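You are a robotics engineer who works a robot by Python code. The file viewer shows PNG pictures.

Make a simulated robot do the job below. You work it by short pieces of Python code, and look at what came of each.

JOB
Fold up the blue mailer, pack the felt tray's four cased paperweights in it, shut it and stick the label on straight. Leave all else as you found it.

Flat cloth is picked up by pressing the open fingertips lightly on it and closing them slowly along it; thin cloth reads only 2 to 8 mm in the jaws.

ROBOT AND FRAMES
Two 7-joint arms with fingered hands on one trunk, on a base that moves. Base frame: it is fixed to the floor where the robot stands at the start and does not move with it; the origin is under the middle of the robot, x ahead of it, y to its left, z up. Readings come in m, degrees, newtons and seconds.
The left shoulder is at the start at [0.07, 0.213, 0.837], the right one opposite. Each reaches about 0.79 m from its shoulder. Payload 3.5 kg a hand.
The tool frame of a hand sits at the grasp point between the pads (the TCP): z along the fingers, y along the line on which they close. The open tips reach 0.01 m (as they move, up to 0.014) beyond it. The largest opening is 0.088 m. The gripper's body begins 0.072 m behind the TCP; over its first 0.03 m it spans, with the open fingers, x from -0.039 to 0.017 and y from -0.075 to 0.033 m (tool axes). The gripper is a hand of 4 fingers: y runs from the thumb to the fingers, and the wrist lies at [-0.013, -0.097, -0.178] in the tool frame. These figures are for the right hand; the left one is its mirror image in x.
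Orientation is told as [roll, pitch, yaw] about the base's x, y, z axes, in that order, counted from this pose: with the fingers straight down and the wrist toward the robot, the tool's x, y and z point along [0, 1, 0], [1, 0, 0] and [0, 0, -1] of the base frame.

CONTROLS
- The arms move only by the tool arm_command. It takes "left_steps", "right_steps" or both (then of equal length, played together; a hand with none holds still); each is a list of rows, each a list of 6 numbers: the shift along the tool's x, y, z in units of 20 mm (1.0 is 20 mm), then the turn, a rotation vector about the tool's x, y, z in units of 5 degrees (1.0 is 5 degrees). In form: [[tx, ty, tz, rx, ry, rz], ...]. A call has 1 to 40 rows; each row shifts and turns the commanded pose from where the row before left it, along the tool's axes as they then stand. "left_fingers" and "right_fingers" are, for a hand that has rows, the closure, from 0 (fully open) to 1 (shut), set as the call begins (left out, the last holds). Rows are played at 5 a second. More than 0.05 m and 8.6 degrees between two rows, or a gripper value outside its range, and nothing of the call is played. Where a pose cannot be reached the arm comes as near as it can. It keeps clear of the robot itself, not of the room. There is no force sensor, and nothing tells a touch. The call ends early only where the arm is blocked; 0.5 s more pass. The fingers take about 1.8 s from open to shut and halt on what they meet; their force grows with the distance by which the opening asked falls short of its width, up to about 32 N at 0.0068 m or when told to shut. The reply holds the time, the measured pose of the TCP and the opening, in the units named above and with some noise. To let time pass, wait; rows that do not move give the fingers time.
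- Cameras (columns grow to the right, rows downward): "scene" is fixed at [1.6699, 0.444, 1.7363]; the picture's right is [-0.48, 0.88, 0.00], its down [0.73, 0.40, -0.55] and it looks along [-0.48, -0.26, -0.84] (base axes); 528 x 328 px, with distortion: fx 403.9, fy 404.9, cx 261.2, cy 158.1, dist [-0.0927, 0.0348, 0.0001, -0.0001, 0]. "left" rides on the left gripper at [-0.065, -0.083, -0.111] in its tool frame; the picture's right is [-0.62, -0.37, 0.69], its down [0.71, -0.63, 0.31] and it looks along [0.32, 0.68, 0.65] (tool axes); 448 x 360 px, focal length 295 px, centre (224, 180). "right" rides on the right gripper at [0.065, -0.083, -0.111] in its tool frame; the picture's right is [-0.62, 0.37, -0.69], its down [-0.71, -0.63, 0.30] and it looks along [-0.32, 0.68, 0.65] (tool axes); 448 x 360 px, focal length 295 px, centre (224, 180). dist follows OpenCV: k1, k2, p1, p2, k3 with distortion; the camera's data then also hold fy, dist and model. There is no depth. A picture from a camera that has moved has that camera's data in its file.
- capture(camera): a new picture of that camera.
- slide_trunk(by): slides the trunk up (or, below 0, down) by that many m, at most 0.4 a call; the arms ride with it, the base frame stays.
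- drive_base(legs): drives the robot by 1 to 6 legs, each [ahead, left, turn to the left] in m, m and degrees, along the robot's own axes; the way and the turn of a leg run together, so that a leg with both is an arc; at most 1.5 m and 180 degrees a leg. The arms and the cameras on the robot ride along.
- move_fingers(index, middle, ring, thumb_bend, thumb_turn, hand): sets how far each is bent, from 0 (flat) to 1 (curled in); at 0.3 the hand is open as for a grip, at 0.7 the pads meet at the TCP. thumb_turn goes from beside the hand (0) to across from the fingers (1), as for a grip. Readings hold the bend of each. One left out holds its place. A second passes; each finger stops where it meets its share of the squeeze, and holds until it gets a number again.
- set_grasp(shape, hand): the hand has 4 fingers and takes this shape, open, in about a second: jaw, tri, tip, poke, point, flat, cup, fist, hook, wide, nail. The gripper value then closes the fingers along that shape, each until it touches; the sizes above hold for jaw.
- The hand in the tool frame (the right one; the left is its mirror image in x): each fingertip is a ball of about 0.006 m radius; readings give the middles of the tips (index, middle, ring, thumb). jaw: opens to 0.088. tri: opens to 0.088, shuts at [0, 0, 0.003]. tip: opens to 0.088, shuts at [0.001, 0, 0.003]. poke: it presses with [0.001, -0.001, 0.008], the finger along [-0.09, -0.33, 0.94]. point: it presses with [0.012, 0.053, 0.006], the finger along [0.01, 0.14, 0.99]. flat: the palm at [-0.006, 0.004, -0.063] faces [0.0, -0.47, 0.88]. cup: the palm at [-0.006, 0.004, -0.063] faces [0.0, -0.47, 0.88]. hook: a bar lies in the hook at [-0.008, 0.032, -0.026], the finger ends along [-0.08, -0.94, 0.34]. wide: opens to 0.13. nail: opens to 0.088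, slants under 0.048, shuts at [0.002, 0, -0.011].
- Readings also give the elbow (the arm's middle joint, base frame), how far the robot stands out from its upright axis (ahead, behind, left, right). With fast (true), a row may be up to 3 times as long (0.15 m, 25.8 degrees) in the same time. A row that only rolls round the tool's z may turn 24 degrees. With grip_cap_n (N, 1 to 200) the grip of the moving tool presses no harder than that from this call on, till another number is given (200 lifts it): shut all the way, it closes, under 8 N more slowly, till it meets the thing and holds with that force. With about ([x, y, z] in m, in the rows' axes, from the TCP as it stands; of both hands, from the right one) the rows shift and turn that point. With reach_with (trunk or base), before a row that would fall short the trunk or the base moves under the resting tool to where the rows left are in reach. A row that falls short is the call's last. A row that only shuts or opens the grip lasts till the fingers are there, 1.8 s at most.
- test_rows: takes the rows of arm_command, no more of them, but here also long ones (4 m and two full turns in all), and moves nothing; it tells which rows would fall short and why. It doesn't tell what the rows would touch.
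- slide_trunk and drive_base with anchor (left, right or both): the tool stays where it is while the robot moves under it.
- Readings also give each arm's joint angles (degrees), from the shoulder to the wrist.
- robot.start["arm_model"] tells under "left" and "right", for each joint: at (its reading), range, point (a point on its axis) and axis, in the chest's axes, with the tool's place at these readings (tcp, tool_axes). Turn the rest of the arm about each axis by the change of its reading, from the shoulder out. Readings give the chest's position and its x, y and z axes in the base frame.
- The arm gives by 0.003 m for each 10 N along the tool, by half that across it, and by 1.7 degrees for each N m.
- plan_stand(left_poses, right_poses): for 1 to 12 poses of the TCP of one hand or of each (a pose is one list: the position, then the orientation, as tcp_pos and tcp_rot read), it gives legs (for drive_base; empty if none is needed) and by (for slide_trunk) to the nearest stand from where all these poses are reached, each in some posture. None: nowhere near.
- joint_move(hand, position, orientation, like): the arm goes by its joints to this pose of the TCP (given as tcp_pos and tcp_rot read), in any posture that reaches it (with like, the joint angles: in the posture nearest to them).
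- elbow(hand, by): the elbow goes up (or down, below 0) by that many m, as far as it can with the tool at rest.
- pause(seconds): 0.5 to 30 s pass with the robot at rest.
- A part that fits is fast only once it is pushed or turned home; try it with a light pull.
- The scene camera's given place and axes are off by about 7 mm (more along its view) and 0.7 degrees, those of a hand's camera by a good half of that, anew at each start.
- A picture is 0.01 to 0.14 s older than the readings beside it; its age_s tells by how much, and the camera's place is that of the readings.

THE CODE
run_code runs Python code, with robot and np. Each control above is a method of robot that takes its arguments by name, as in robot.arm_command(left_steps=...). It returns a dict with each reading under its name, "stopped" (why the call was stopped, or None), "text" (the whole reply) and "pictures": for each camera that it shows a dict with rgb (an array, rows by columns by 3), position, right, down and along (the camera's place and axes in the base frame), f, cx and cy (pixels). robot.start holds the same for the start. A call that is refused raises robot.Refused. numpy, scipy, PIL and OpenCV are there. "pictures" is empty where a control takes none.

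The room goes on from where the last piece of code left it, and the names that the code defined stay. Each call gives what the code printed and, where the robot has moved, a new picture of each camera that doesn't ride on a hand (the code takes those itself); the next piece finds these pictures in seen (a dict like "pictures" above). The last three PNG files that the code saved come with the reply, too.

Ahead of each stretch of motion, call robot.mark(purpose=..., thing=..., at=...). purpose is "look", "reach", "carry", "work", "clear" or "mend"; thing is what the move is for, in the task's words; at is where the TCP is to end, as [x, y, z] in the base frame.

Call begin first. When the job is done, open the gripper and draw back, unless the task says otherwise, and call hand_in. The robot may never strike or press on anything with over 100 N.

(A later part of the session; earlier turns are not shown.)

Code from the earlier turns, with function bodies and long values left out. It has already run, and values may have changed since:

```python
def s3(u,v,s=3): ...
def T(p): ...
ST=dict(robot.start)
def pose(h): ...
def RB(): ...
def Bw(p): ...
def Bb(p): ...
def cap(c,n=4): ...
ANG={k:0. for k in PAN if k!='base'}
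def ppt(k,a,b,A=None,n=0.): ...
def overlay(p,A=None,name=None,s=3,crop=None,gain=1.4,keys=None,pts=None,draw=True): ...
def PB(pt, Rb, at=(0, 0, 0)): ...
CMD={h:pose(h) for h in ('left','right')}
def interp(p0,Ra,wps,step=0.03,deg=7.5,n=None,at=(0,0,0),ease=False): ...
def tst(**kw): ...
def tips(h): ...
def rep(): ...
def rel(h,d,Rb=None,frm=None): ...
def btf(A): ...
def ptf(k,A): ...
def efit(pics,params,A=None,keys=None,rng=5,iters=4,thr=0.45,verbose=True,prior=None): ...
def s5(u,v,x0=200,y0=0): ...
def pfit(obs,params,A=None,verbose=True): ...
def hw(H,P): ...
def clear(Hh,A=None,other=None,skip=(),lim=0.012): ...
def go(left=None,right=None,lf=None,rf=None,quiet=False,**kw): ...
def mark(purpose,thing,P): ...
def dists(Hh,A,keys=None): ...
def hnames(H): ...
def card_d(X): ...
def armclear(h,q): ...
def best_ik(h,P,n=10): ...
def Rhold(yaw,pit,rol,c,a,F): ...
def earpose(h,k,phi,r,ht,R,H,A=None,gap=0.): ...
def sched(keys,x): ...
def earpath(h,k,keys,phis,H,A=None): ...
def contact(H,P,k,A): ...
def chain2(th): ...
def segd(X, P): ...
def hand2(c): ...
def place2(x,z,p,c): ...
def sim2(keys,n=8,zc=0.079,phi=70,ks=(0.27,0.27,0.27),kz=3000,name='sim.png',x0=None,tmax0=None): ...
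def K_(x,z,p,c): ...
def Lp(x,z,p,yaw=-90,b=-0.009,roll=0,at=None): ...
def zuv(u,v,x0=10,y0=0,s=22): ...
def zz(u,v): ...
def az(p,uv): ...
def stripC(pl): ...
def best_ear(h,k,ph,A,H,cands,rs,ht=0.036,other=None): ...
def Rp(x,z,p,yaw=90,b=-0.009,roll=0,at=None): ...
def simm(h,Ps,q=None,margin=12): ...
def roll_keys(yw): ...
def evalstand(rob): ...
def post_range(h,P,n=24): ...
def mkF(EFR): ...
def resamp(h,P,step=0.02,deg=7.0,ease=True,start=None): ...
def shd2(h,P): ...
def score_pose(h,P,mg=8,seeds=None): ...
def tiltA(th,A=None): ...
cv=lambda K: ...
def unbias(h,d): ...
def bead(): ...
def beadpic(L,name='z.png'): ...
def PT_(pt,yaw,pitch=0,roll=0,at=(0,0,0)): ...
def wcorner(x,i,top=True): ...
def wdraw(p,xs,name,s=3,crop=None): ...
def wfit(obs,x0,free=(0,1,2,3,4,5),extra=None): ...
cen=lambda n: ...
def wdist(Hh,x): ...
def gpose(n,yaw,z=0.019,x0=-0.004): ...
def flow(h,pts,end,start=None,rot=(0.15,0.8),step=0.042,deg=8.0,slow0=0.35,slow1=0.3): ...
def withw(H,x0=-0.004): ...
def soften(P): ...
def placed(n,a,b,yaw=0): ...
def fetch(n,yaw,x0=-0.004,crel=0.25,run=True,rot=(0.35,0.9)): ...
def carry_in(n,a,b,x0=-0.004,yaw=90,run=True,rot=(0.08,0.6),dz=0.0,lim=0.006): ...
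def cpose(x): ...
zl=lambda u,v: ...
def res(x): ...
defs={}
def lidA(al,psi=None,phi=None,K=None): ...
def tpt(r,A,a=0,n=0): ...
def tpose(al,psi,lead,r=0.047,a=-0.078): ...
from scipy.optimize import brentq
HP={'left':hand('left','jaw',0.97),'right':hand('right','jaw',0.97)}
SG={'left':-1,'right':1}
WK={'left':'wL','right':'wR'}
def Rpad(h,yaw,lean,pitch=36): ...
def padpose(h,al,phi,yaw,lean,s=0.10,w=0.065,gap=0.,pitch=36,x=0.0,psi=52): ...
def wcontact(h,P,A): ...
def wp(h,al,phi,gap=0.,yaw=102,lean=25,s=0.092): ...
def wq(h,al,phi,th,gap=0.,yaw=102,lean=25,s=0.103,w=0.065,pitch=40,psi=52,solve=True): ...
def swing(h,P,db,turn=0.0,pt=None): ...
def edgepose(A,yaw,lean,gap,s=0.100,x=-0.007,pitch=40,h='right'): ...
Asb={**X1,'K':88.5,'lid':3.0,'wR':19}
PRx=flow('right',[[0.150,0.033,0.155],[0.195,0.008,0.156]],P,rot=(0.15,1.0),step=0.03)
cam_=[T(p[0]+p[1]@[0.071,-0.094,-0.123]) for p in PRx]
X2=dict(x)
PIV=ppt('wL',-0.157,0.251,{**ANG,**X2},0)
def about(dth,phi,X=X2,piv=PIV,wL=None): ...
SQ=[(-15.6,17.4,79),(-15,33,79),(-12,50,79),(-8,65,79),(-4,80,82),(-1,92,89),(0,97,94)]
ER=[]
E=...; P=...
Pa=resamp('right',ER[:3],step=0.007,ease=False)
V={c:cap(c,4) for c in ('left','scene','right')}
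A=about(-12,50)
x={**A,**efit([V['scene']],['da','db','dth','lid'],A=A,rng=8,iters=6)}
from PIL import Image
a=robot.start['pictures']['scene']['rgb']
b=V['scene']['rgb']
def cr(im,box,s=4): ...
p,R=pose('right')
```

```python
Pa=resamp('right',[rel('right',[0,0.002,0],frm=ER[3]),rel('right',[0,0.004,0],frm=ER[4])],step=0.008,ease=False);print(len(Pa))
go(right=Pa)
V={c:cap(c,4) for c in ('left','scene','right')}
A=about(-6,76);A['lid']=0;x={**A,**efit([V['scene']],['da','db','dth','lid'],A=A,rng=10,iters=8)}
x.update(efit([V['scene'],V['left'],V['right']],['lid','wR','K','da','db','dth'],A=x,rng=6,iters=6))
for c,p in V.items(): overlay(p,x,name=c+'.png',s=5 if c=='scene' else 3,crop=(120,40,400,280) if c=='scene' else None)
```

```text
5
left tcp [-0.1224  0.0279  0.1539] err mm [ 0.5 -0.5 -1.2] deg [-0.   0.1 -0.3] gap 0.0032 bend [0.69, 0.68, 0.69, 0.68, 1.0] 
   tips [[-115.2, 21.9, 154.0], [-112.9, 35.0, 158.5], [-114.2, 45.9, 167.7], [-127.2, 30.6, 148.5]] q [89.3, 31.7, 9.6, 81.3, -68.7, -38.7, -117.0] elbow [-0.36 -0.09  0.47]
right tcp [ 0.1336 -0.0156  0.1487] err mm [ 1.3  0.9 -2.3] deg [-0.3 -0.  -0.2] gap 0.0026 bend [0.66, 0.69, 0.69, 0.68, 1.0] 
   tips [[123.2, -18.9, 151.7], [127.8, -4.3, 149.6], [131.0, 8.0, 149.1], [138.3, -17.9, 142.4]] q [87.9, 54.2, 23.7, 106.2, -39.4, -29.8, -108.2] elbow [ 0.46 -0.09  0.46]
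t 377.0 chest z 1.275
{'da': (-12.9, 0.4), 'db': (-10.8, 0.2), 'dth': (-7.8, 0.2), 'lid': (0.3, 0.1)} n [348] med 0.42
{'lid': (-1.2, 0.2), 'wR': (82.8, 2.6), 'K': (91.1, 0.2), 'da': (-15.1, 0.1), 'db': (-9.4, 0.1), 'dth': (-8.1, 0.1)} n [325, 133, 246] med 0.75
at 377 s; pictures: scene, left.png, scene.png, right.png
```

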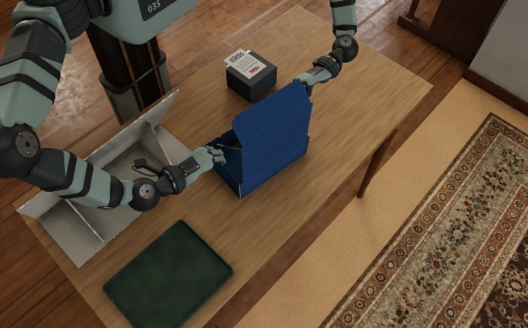

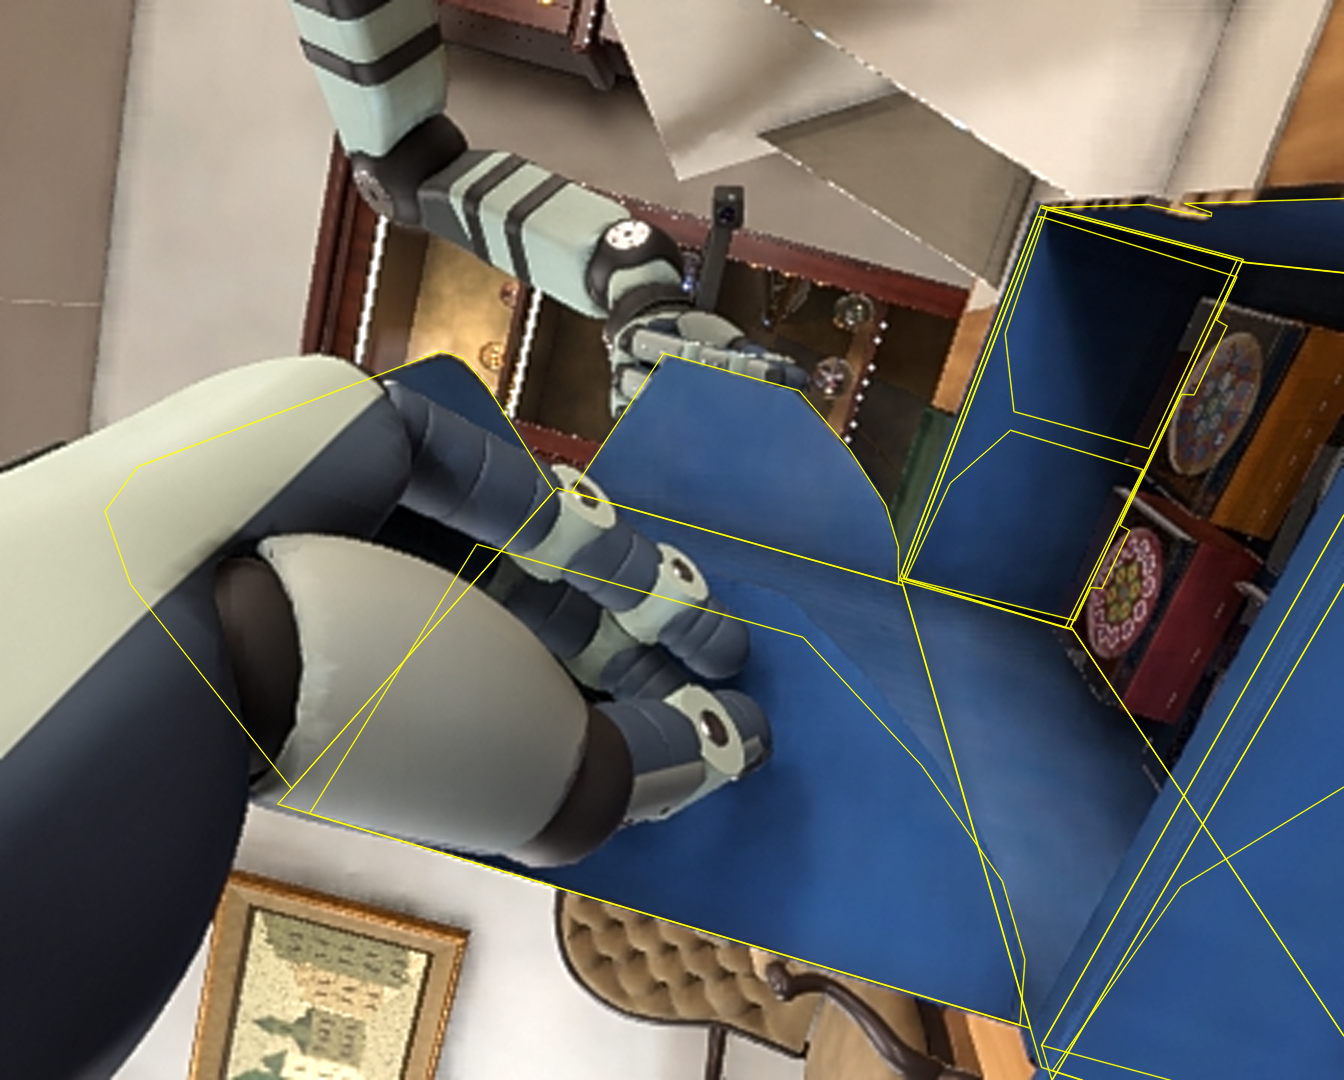

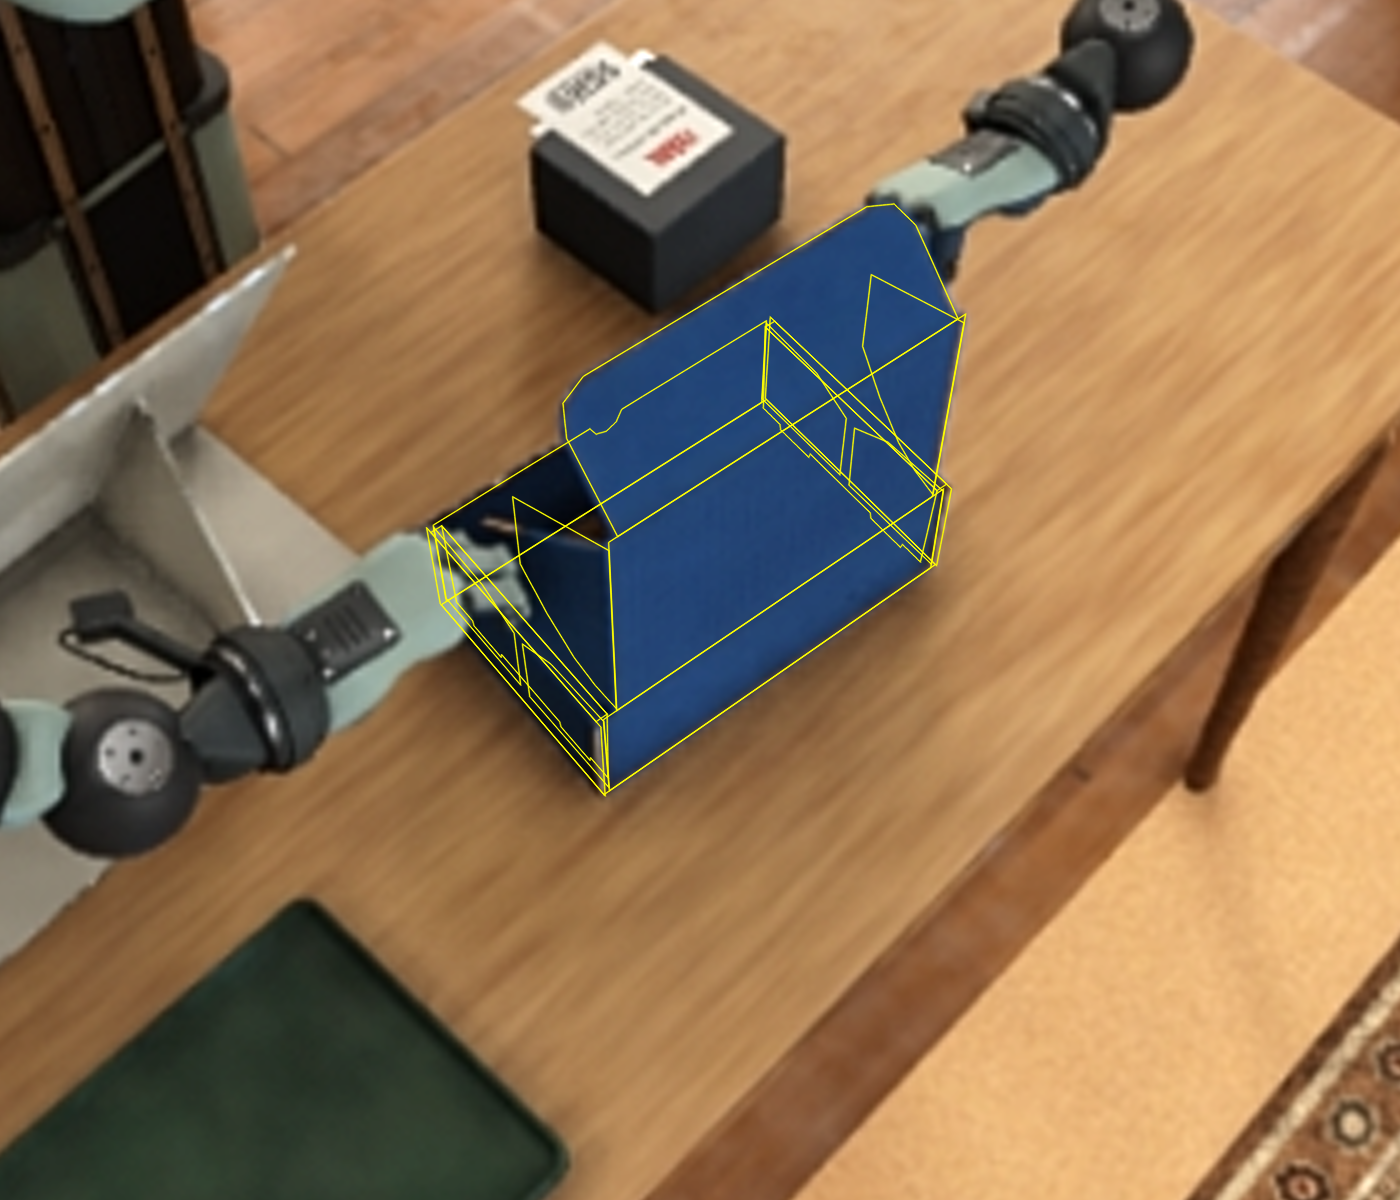

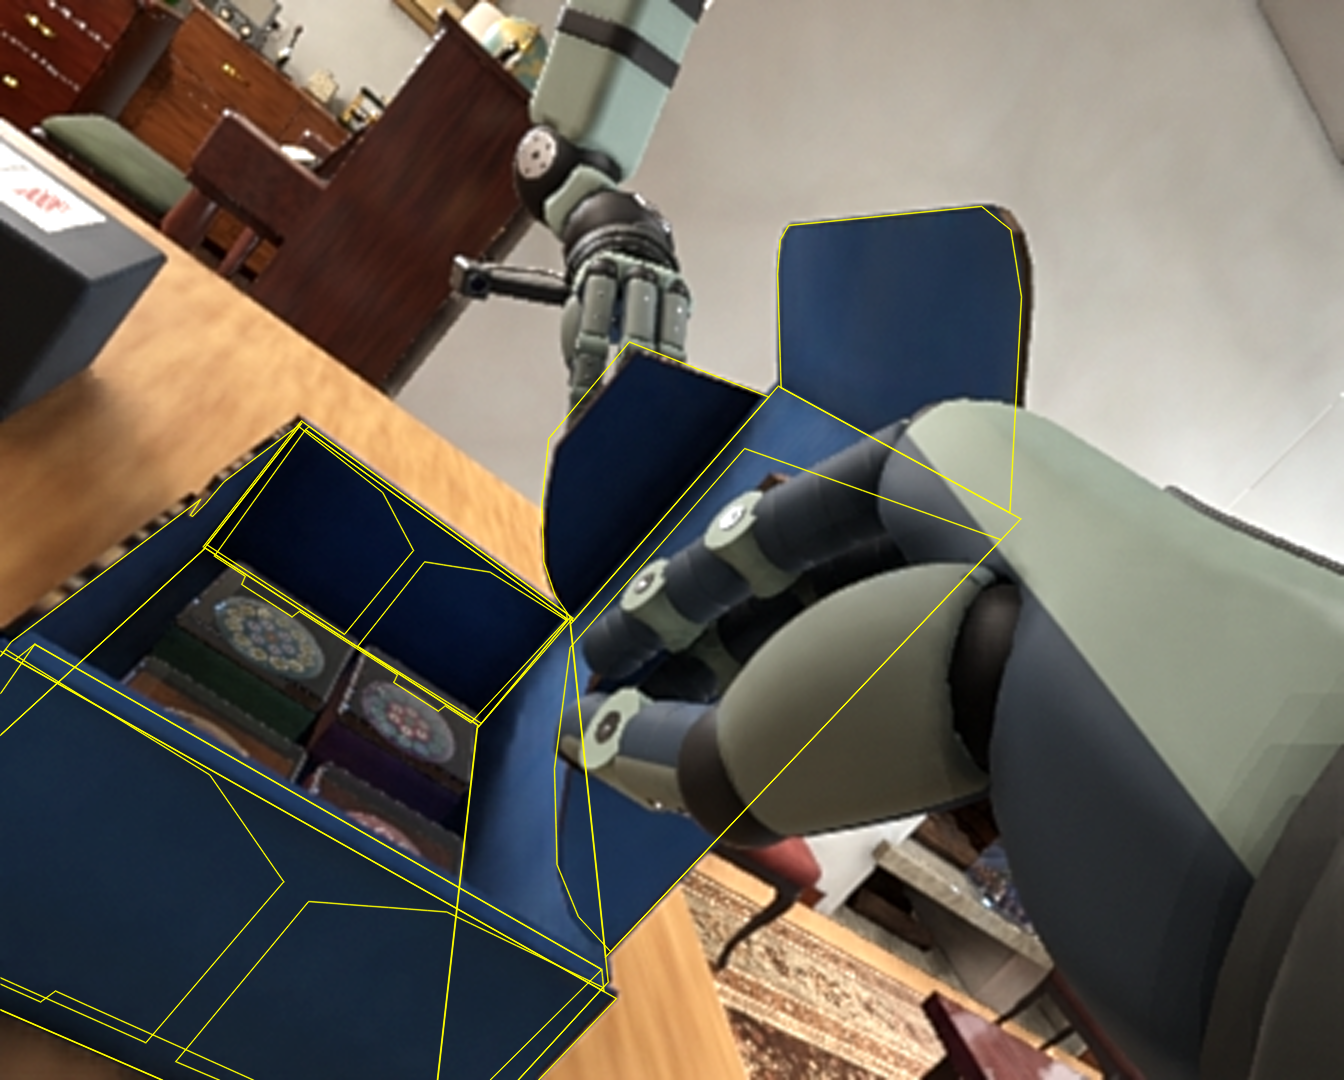

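```python
obs=[(V['left'],'wL',(-0.172,0.215),s3(792,595)),(V['right'],'wL',(-0.172,0.271),s3(635,352)),(V['right'],'wL',(-0.172,0.215),s3(553,455)),
     (V['scene'],'wR',(0.172,0.271),s5(484,522,120,40)),(V['right'],'wR',(0.172,0.271),s3(770,478))]
x.update(pfit(obs,['wL','wR'],A={**x,'wL':104,'wR':66}))
for c,p in V.items(): overlay(p,x,name=c+'.png',s=5 if c=='scene' else 3,crop=(120,40,400,280) if c=='scene' else None)
X3=dict(x);print({k:round(float(v),1) for k,v in x.items() if k in ('lid','K','wL','wR','da','db','dth')})
for h in ('left','right'):
    p,R=pose(h);print(h,[str(v) for v in wcontact(h,pose(h),x)],clear(hw(HP[h],pose(h)),x,lim=0.006))
    print('  edge',[ (ppt(WK[h],SG[h]*0.172,0.151+s,x,0)).round(4).tolist() for s in (0.08,0.1,0.12)],'in tool',[(R.T@(Bw(ppt(WK[h],SG[h]*0.172,0.151+s,x,0))-p)).round(4).tolist() for s in (0.08,0.1,0.12)],'hinge',ppt(WK[h],SG[h]*0.107,0.251,x,0).round(4))
```

```text
{'wL': 109.3, 'wR': 69.4} [1.4, 2.6, 2.0, 0.1, 1.0, -0.5, 1.3, -0.9, 1.9, -0.5]
{'K': 91.1, 'lid': -1.2, 'wR': 69.4, 'wL': 109.3, 'da': -15.1, 'db': -9.4, 'dth': -8.1}
left ['ring', 'w', '0.031', 's', '0.089', 'd', '1.6'] {'middle-wL': 2.8, 'ring-wL': 1.6}
  edge [[-0.0979, 0.0157, 0.1563], [-0.0979, 0.0157, 0.1763], [-0.0979, 0.0157, 0.1963]] in tool [[-0.0072, 0.0242, 0.0108], [0.0012, 0.0351, -0.0037], [0.0096, 0.0461, -0.0182]] hinge [-0.1106  0.0795  0.1762]
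right ['index', 'w', '0.072', 's', '0.073', 'd', '3.2'] {'index-wR': 3.2, 'middle-wR': 4.5}
  edge [[0.1154, -0.0141, 0.1563], [0.1154, -0.014, 0.1763], [0.1154, -0.014, 0.1963]] in tool [[0.0024, 0.0188, 0.0056], [0.0059, 0.0311, -0.0098], [0.0094, 0.0433, -0.0252]] hinge [0.1013 0.0494 0.1762]
at 377 s; pictures: left.png, scene.png, right.png
```

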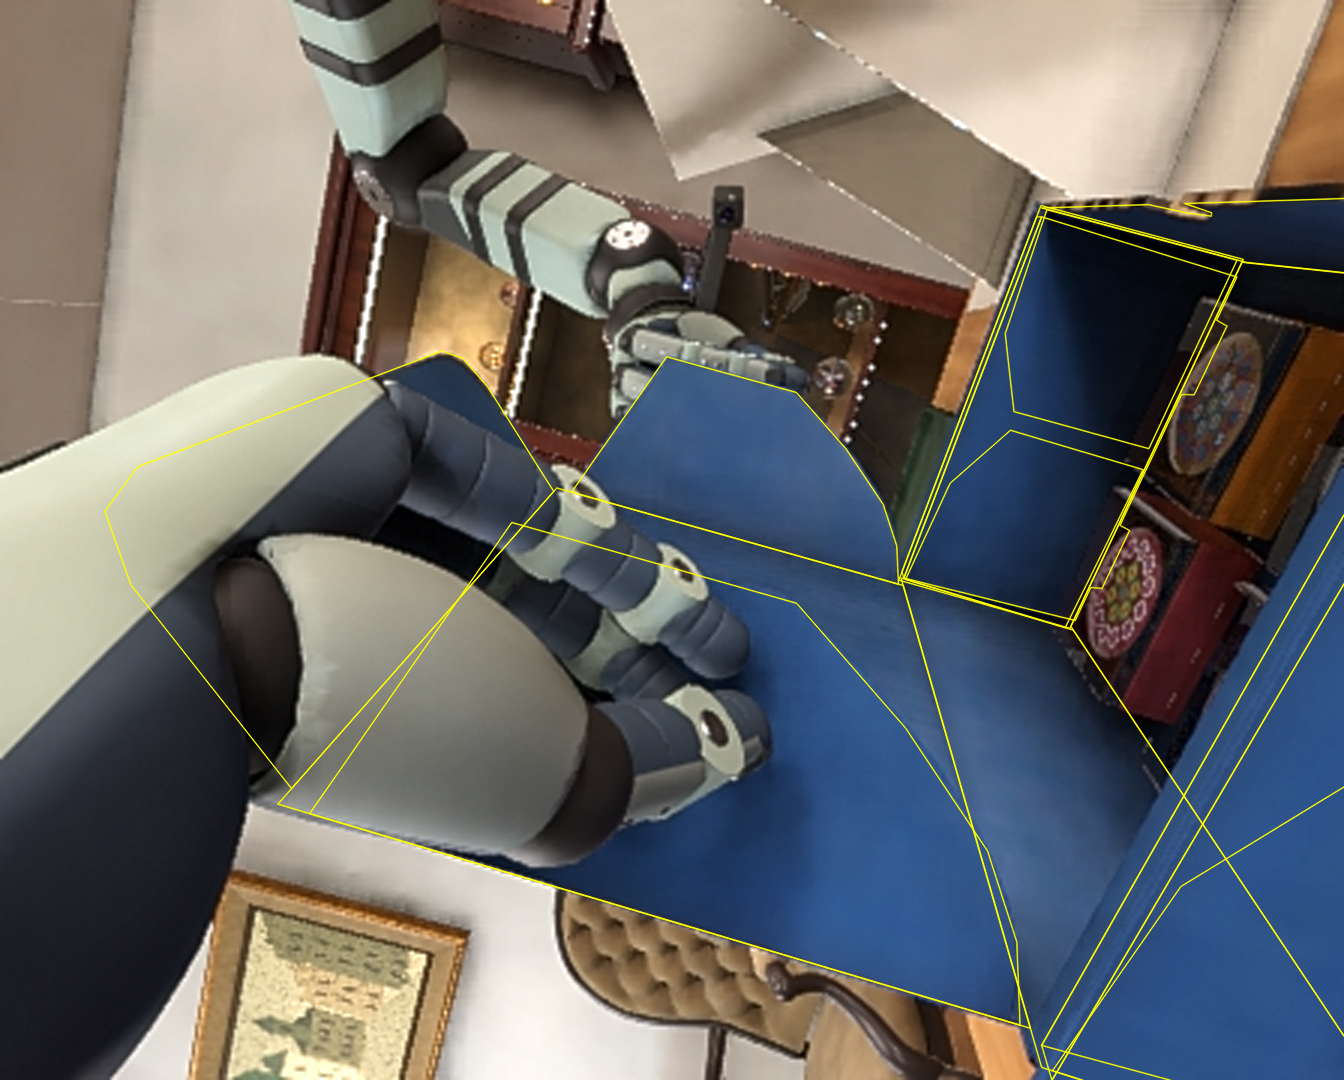

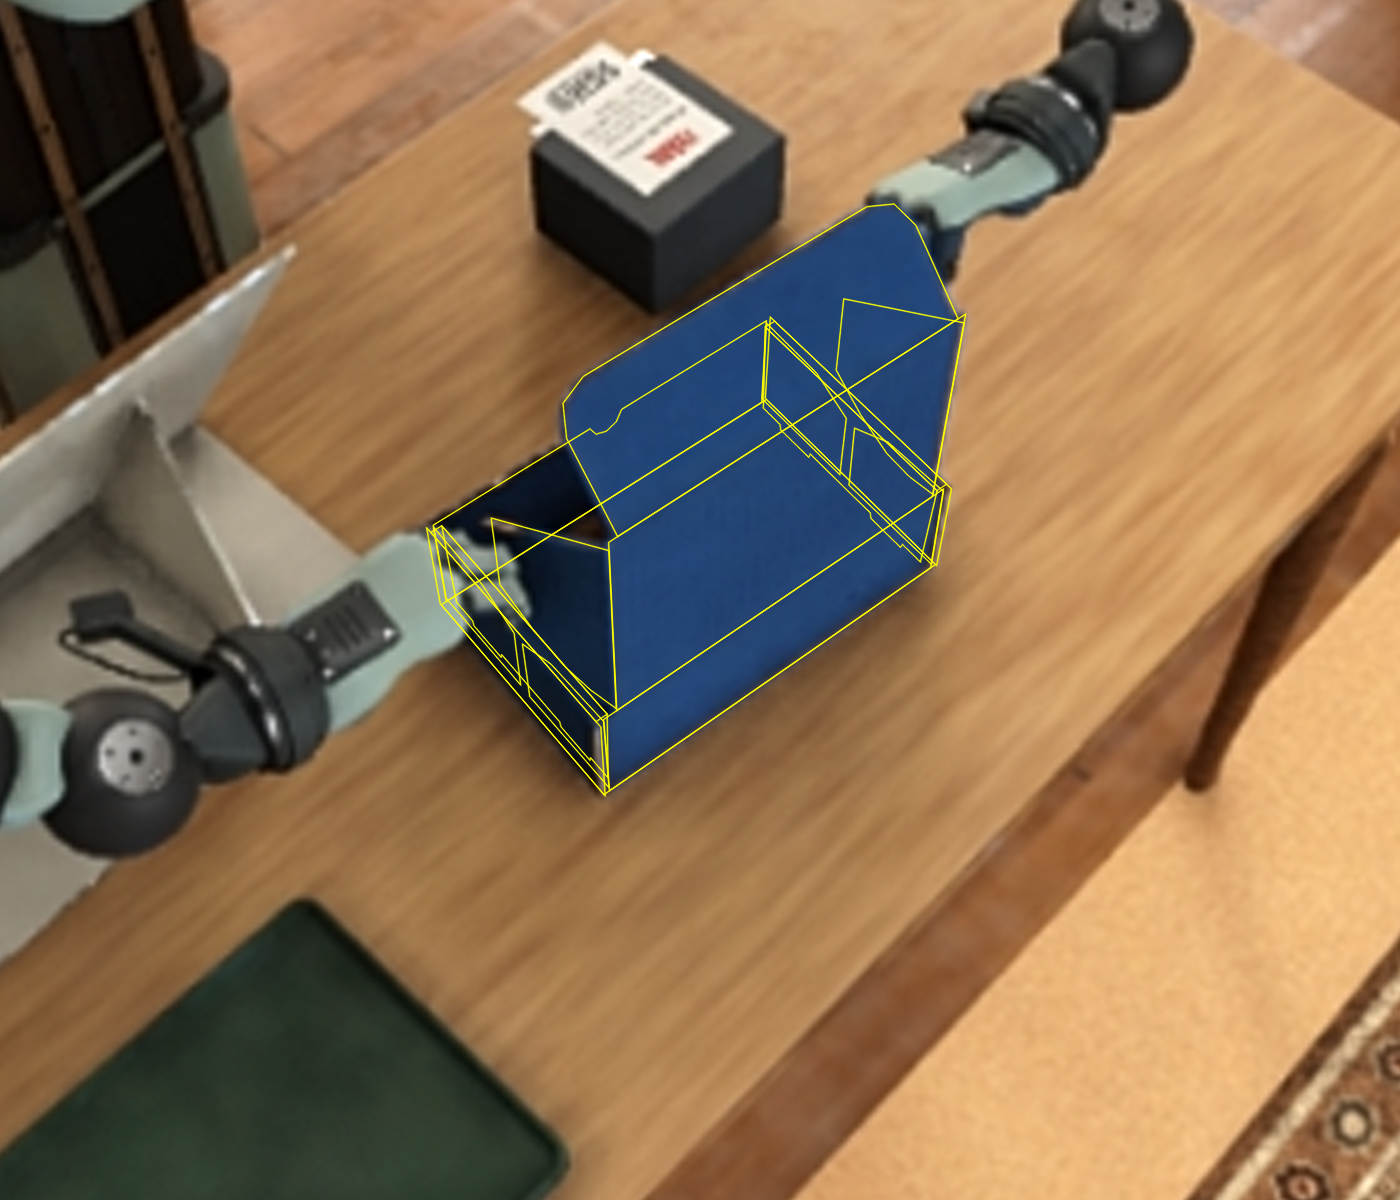

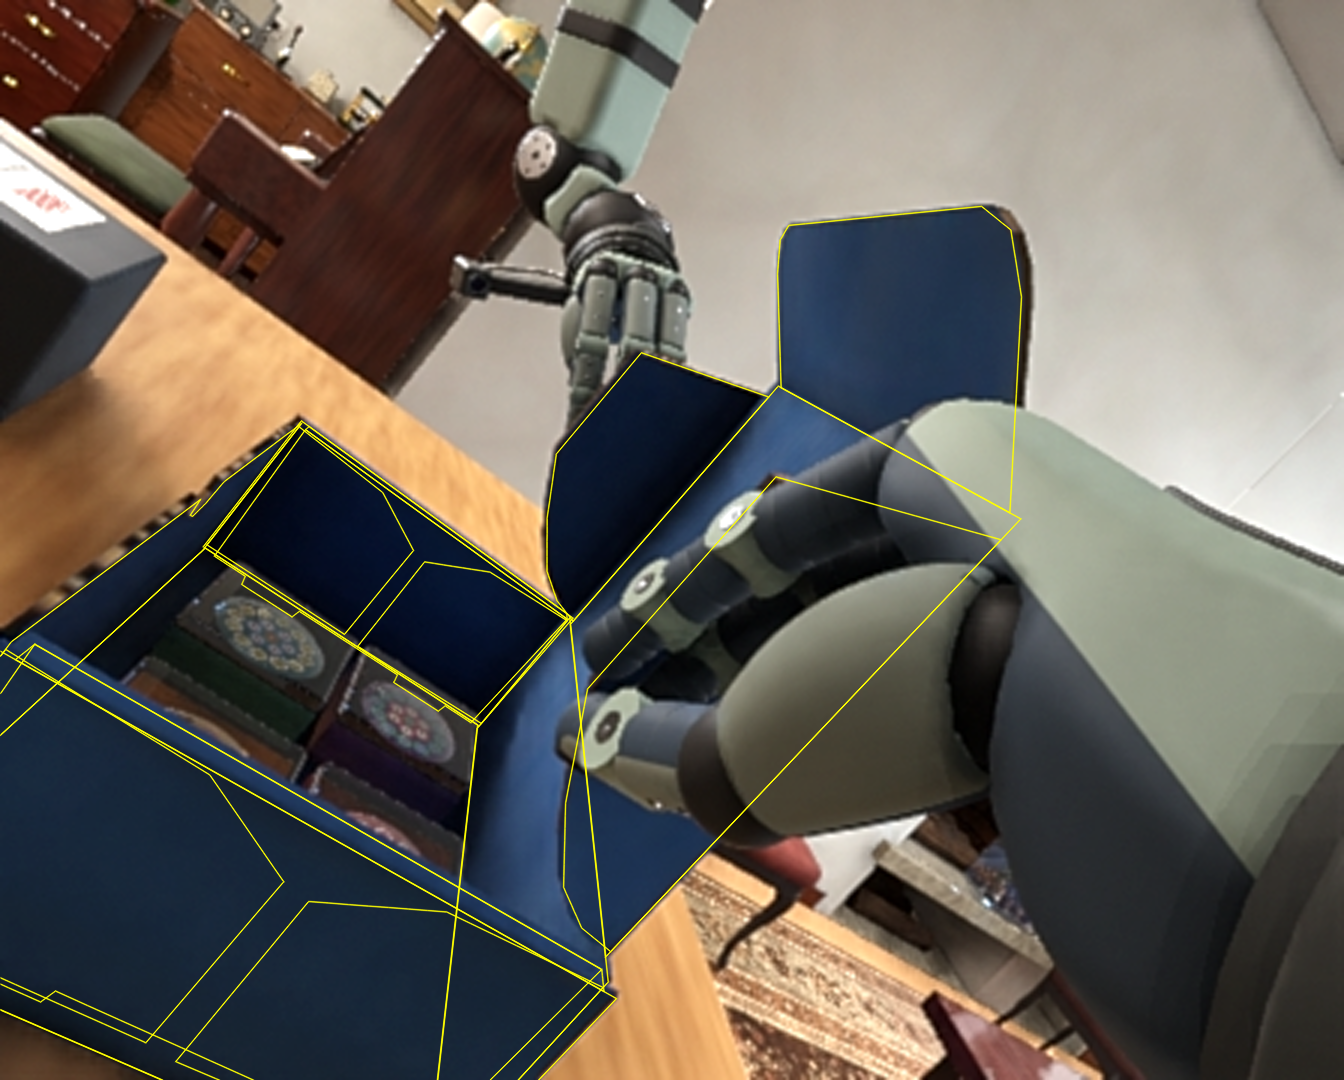

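```python
at=np.array([0.0,0.0235,-0.0085]);c0=Bb(CMD['right'][0]+CMD['right'][1]@at);print(c0)
K1=[PB(c0+d,Rpad('right',yw,ln,40),at) for d,yw,ln in (([-0.012,0.005,0.001],84,-7),([-0.019,0.016,0.002],89,-1),([-0.022,0.032,0.004],94,6))]
Pa=resamp('right',K1,step=0.008,ease=False);print(len(Pa),[Bb(p[0]).round(3).tolist() for p in K1])
Pl=interp(*CMD['left'],[rel('left',[0.002,0.003,0])],n=len(Pa))
go(right=Pa,left=Pl)
V={c:cap(c,4) for c in ('left','scene','right')}
A={**X3,'dth':-3,'da':-12,'db':0,'wR':95,'wL':102};x={**A,**efit([V['scene']],['da','db','dth','lid'],A=A,rng=10,iters=8)}
x.update(efit([V['scene'],V['left'],V['right']],['lid','K','da','db','dth'],A=x,rng=6,iters=6))
for c,p in V.items(): overlay(p,x,name=c+'.png',s=5 if c=='scene' else 3,crop=(120,40,400,280) if c=='scene' else None)
```

```text
[ 0.11994258 -0.01106897  0.1720088 ]
7 [[0.12, -0.01, 0.152], [0.113, 0.004, 0.152], [0.11, 0.024, 0.155]]
left tcp [-0.1209  0.0308  0.1555] err mm [ 0.  -0.5  0.4] deg [ 0.   0.1 -0.3] gap 0.0035 bend [0.69, 0.68, 0.69, 0.68, 1.0] 
   tips [[-113.7, 24.9, 155.6], [-111.6, 38.6, 161.8], [-112.7, 48.9, 169.4], [-125.7, 33.6, 150.1]] q [89.2, 31.5, 10.1, 80.8, -68.6, -38.6, -116.5] elbow [-0.35 -0.09  0.46]
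right tcp [0.1118 0.024  0.153 ] err mm [ 1.3 -0.1 -1.6] deg [-0.3 -0.1  0. ] gap 0.0033 bend [0.7, 0.68, 0.69, 0.68, 1.0] 
   tips [[105.5, 18.5, 153.9], [102.2, 32.1, 156.4], [104.3, 46.3, 159.8], [116.6, 24.4, 146.4]] q [87.5, 45.4, 26.9, 95.0, -42.5, -37.8, -115.0] elbow [ 0.42 -0.06  0.46]
t 378.8 chest z 1.2744
{'da': (-14.4, 0.4), 'db': (-4.1, 0.2), 'dth': (-5.1, 0.1), 'lid': (-6.2, 0.1)} n [379] med 0.48
{'lid': (-6.4, 0.2), 'K': (91.5, 0.2), 'da': (-15.9, 0.1), 'db': (-3.3, 0.1), 'dth': (-5.1, 0.1)} n [363, 137, 237] med 0.75
at 379 s; pictures: scene, left.png, scene.png, right.png
```

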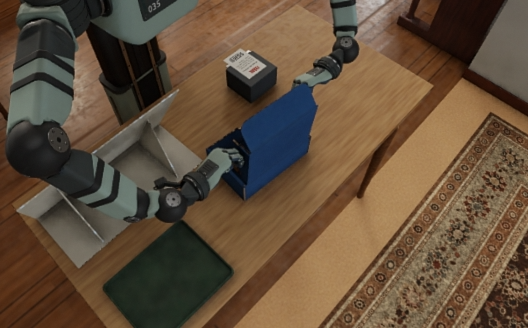

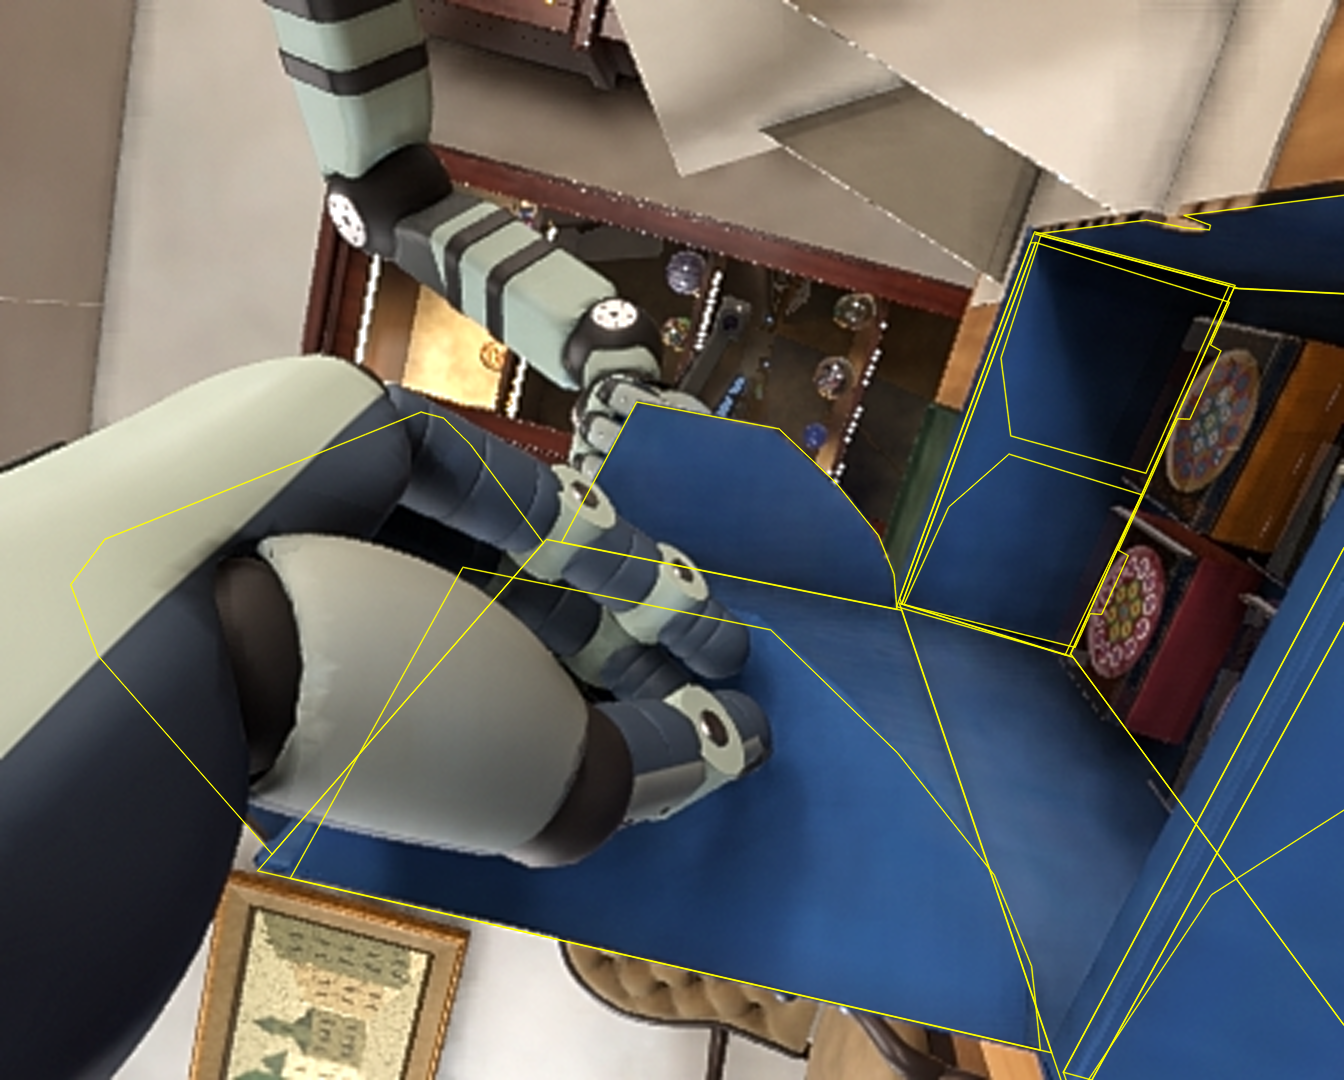

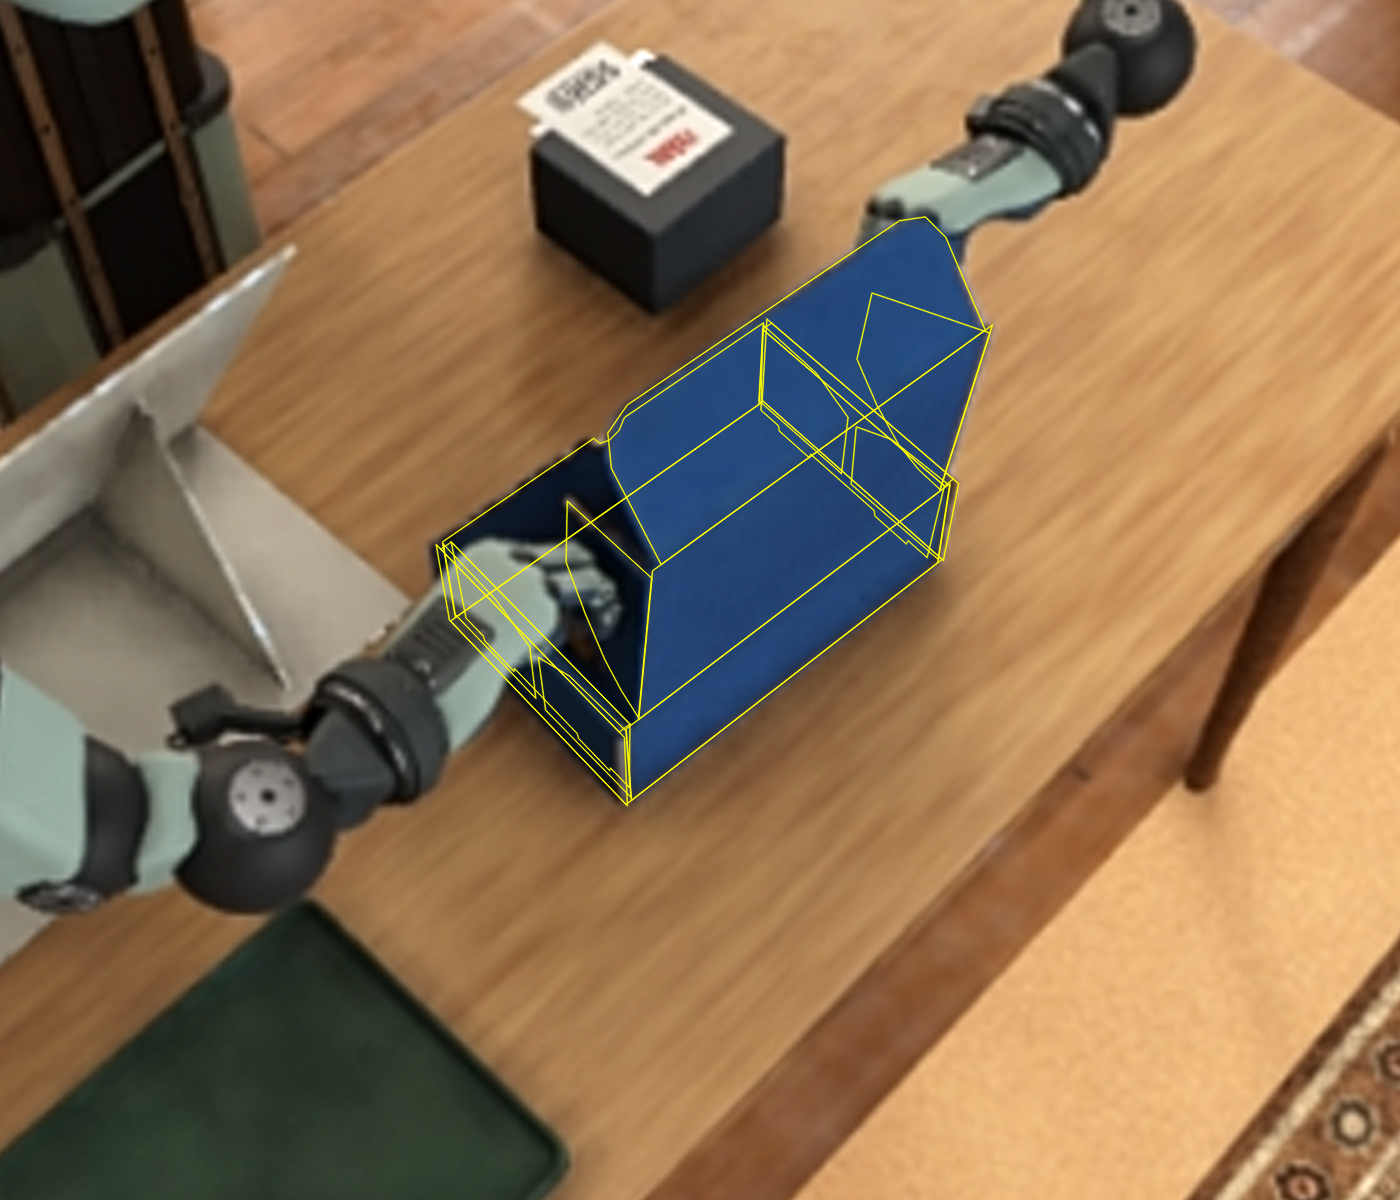

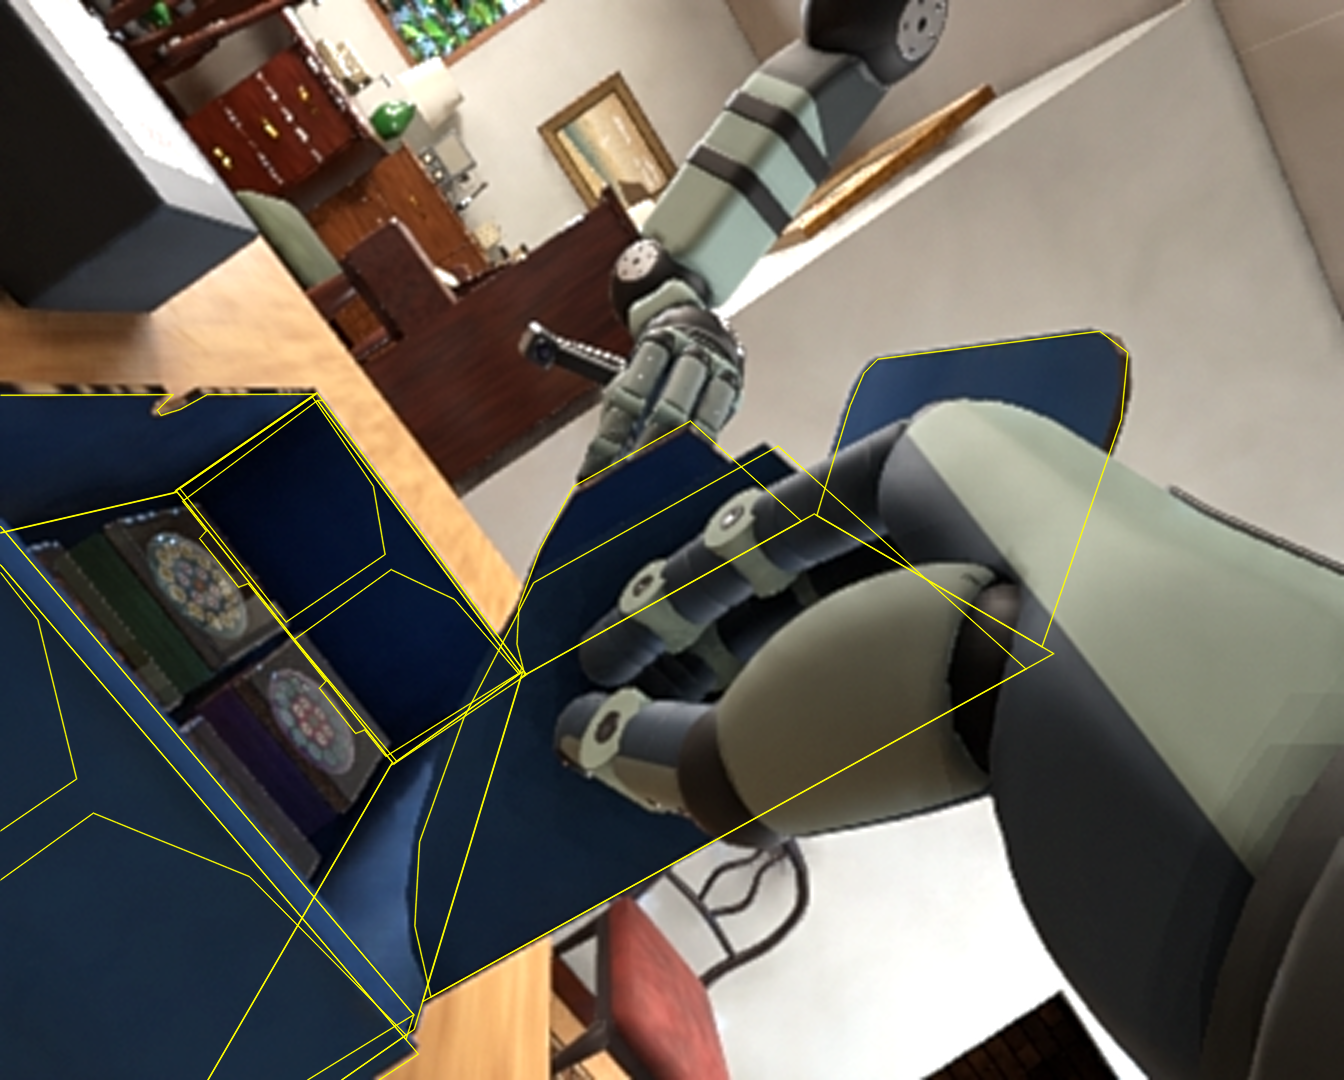

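```python
X4={**x,'wL':103,'wR':95}
def tiphand(h):
    H={k:v.copy() for k,v in HP[h].items()}
    for k,t in zip(('index','middle','ring','thumb'),([0.0045,0.0076,0.003],[-0.0088,0.0073,0.0039],[-0.0232,0.0071,0.0004],[0,-0.0076,0.0015])):
        H[k]=np.vstack([H[k][:-2],[SG[h]*t[0],t[1],t[2],0.0062]])
        if k!='thumb': H[k][:-1,3]-=0.0012
    return H
HT={h:tiphand(h) for h in SG}
def solve_a(h,P,A,gap=0.):
    ax=btf(A)[0][:,0]*SG[h];g=lambda d:(P[0]+RB()@ax*d,P[1]);f=lambda d: dists(hw(HT[h],g(d)),A,[WK[h]])[WK[h]].min()-gap
    d=0.03
    while f(d)>0 and d>-0.03: d-=0.001
    return g(brentq(f,d,d+0.001))
def tippose(h,A,s=0.103,w=0.048,yaw=92,lean=0,pitch=70):
    A={**ANG,**A};E=ppt(WK[h],SG[h]*(0.107+w),0.151+s,A,0);R=btf(A)[0]@Rpad(h,yaw,lean,pitch)
    return solve_a(h,PB(E,R,[-SG[h]*0.0088,0.0073,0.0039]),A)
def wc(h,P,A):
    A={**ANG,**A};Hh=hw(HT[h],P);d=dists(Hh,A,[WK[h]])[WK[h]];i=d.argmin();Rk,tk=ptf(WK[h],A);q=(np.vstack(list(Hh.values()))[i,:3]-tk)@Rk;return '%s w %.3f s %.3f d %.1f'%(hnames(Hh)[i],abs(q[0])-0.107,q[1]-0.151,d[i]*1000)
for h in SG:
    Rk,tk=ptf(WK[h],X4);q=(tips(h)-tk)@Rk;print(h,wc(h,pose(h),X4),wc(h,CMD[h],X4),'tips w',(abs(q[:,0])-0.107).round(3),'s',(q[:,1]-0.151).round(3))
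Aq={**X4,'wL':96,'wR':96}
for pitch in (62,70):
 for h,lean in (('left',15),('right',0),('right',-10)):
    P=tippose(h,Aq,lean=lean,pitch=pitch);Ps=resamp(h,[P],step=0.01)
    for al in (90,75,60,45):
        A={**Aq,'dth':0,'db':6,'da':-15,**lidA(al,46,93,K=91)};Ps+=resamp(h,[tippose(h,A,lean=lean,pitch=pitch,yaw=95)],step=0.015,start=Ps[-1],ease=False)
    o=simm(h,Ps);print(pitch,h,lean,Bb(P[0]).round(3),wc(h,P,Aq),'end',Bb(Ps[-1][0]).round(3),wc(h,Ps[-1],A),clear(hw(HT[h],Ps[-1]),A,skip=(WK[h],),lim=0.012),'card',round(min(v[2] for v in o),3),o[-1][1].round(0),o[-1][3].round(2),round(max(v[0] for v in o),4),'cam',T(Ps[-1][0]+Ps[-1][1]@[SG[h]*0.071,-0.094,-0.123]).round(3))
```

```text
left ring w 0.038 s 0.090 d -4.6 ring w 0.038 s 0.089 d -4.6 tips w [0.061 0.049 0.039 0.051] s [0.074 0.082 0.09  0.07 ]
right ring w 0.020 s 0.082 d 2.7 ring w 0.021 s 0.083 d 1.5 tips w [0.047 0.034 0.02  0.038] s [0.074 0.078 0.082 0.067]
62 left 15 [-0.13   0.035  0.176] middle w 0.047 s 0.103 d 0.0 end [-0.135 -0.033  0.109] middle w 0.048 s 0.103 d 0.0 {} card 0.355 [ 37.  38.  82.  51. -66. -90. -97.] [0.26 0.2  0.3 ] 0.0003 cam [0.321 0.307 0.071]
62 right 0 [0.103 0.013 0.178] middle w 0.047 s 0.103 d -0.0 end [ 0.105 -0.034  0.111] middle w 0.048 s 0.103 d 0.0 {} card 0.0 [ 47.  41.  55.  68. -69. -59. -97.] [1.02 0.27 0.32] 0.0003 cam [0.877 0.297 0.087]
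62 right -10 [0.103 0.012 0.18 ] middle w 0.047 s 0.103 d -0.0 end [ 0.105 -0.035  0.112] middle w 0.048 s 0.103 d 0.0 {} card -0.006 [ 45.  41.  58.  68. -68. -59. -87.] [1.02 0.27 0.32] 0.0003 cam [0.877 0.293 0.099]
70 left 15 [-0.129  0.035  0.175] middle w 0.047 s 0.103 d 0.0 end [-0.134 -0.033  0.108] middle w 0.048 s 0.103 d -0.0 {} card 0.348 [  31.   34.   99.   46.  -46. -103. -109.] [0.28 0.19 0.28] 0.0003 cam [0.327 0.313 0.05 ]
70 right 0 [0.102 0.013 0.177] middle w 0.047 s 0.103 d -0.0 end [ 0.104 -0.034  0.11 ] middle w 0.048 s 0.103 d 0.0 {} card -0.045 [ 29.  36.  83.  56. -71. -77. -87.] [0.99 0.23 0.27] 0.0003 cam [0.872 0.297 0.065]
70 right -10 [0.102 0.012 0.179] middle w 0.047 s 0.103 d -0.0 end [ 0.104 -0.035  0.111] middle w 0.048 s 0.103 d 0.0 {} card -0.048 [ 28.  36.  83.  56. -71. -74. -78.] [0.99 0.23 0.27] 0.0002 cam [0.872 0.289 0.078]
at 379 s; pictures: none, as the robot has not moved
```

```python
def Rdir(h,el,azb,spin):
    """wrist direction from the TCP: el up, azb back; spin 0 = palm down, 90 = palm forward"""
    sg=SG[h];wt=np.array([-sg*0.013,-0.097,-0.178]);wt/=np.linalg.norm(wt);e,a=np.radians([el,azb]);d=np.array([sg*np.cos(e)*np.cos(a),np.cos(e)*np.sin(a),np.sin(e)])
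    yt=np.array([0,1.,0]);yt-=wt*(yt@wt);yt/=np.linalg.norm(yt);up=np.array([0,0,1.]);up-=d*(up@d);up/=np.linalg.norm(up);bk=np.cross(up,d)*sg;bk*=np.sign(bk[1])
    y=up*np.cos(np.radians(spin))+bk*np.sin(np.radians(spin))
    return np.c_[d,y,np.cross(d,y)]@np.c_[wt,yt,np.cross(wt,yt)].T
def tp2(h,A,R,s=0.103,w=0.045):
    A={**ANG,**A};E=ppt(WK[h],SG[h]*(0.107+w),0.151+s,A,0)
    return solve_a(h,PB(E,R,[SG[h]*0.0,0.0075,0.003]),A)
Ae={**Aq,'dth':0,'db':6,'da':-15,**lidA(45,46,93,K=91)};Am={**Ae,**lidA(90,46,93,K=91)}
for el,azb,sp in [(15,0,60),(15,0,90),(20,0,75),(20,-5,90),(25,0,90),(15,5,90),(10,5,60),(25,5,110),(30,0,100),(20,5,110)]:
    R=Rdir('right',el,azb,sp);P=tp2('right',Aq,R);Ps=resamp('right',[P],step=0.01)+[tp2('right',Am,R)];Pe=tp2('right',Ae,R);Ps+=resamp('right',[Pe],start=Ps[-1],step=0.012)
    o=simm('right',Ps);n=R.T@[-1,0,0]
    print(el,azb,sp,'n',n.round(2),wc('right',Pe,Ae),Bb(Pe[0]).round(3),clear(hw(HT['right'],Pe),Ae,skip=('wR',),lim=0.008),'card',round(min(v[2] for v in o),3),o[-1][1].round(0),o[-1][3].round(2),round(max(v[0] for v in o),4))
```

```text
15 0 60 n [0.28 0.57 0.77] index w 0.044 s 0.107 d -0.0 [ 0.105 -0.028  0.117] {} card 0.034 [ 69.  51.  38.  98. -40. -27. -66.] [1.06 0.29 0.41] 0.0003
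15 0 90 n [0.32 0.46 0.83] index w 0.042 s 0.106 d 0.0 [ 0.105 -0.029  0.119] {} card 0.032 [ 70.  53.  41.  99. -32. -25. -39.] [1.06 0.29 0.41] 0.0002
20 0 75 n [0.39 0.53 0.76] index w 0.043 s 0.107 d 0.0 [ 0.105 -0.029  0.118] {} card 0.04 [ 75.  52.  36. 103. -31. -21. -54.] [1.06 0.3  0.42] 0.0003
20 -5 90 n [0.4  0.37 0.84] index w 0.042 s 0.106 d 0.0 [ 0.104 -0.03   0.12 ] {} card 0.027 [ 74.  55.  37. 106. -30. -15. -41.] [1.07 0.29 0.42] 0.0003
25 0 90 n [0.48 0.43 0.76] index w 0.042 s 0.106 d 0.0 [ 0.105 -0.029  0.12 ] {} card 0.046 [ 81.  53.  34. 107. -23. -15. -41.] [1.07 0.3  0.44] 0.0003
15 5 90 n [0.32 0.54 0.78] index w 0.042 s 0.106 d 0.0 [ 0.105 -0.029  0.119] {} card 0.044 [ 71.  51.  41.  96. -29. -30. -39.] [1.06 0.3  0.41] 0.0002
10 5 60 n [0.16 0.61 0.77] index w 0.044 s 0.107 d 0.0 [ 0.105 -0.028  0.116] {} card 0.035 [ 64.  49.  43.  90. -42. -38. -62.] [1.05 0.29 0.39] 0.0003
25 5 110 n [0.48 0.38 0.79] index w 0.041 s 0.105 d 0.0 [ 0.105 -0.028  0.122] {} card 0.059 [ 82.  52.  36. 105. -15. -19. -22.] [1.06 0.3  0.45] 0.0003
30 0 100 n [0.55 0.34 0.76] index w 0.042 s 0.105 d -0.0 [ 0.105 -0.029  0.121] {} card 0.051 [ 85.  53.  33. 111. -16.  -9. -31.] [1.06 0.3  0.46] 0.0003
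20 5 110 n [0.41 0.42 0.81] index w 0.041 s 0.105 d 0.0 [ 0.105 -0.028  0.121] {} card 0.052 [ 77.  52.  39. 101. -19. -25. -22.] [1.06 0.3  0.43] 0.0002
at 379 s; pictures: none, as the robot has not moved
```

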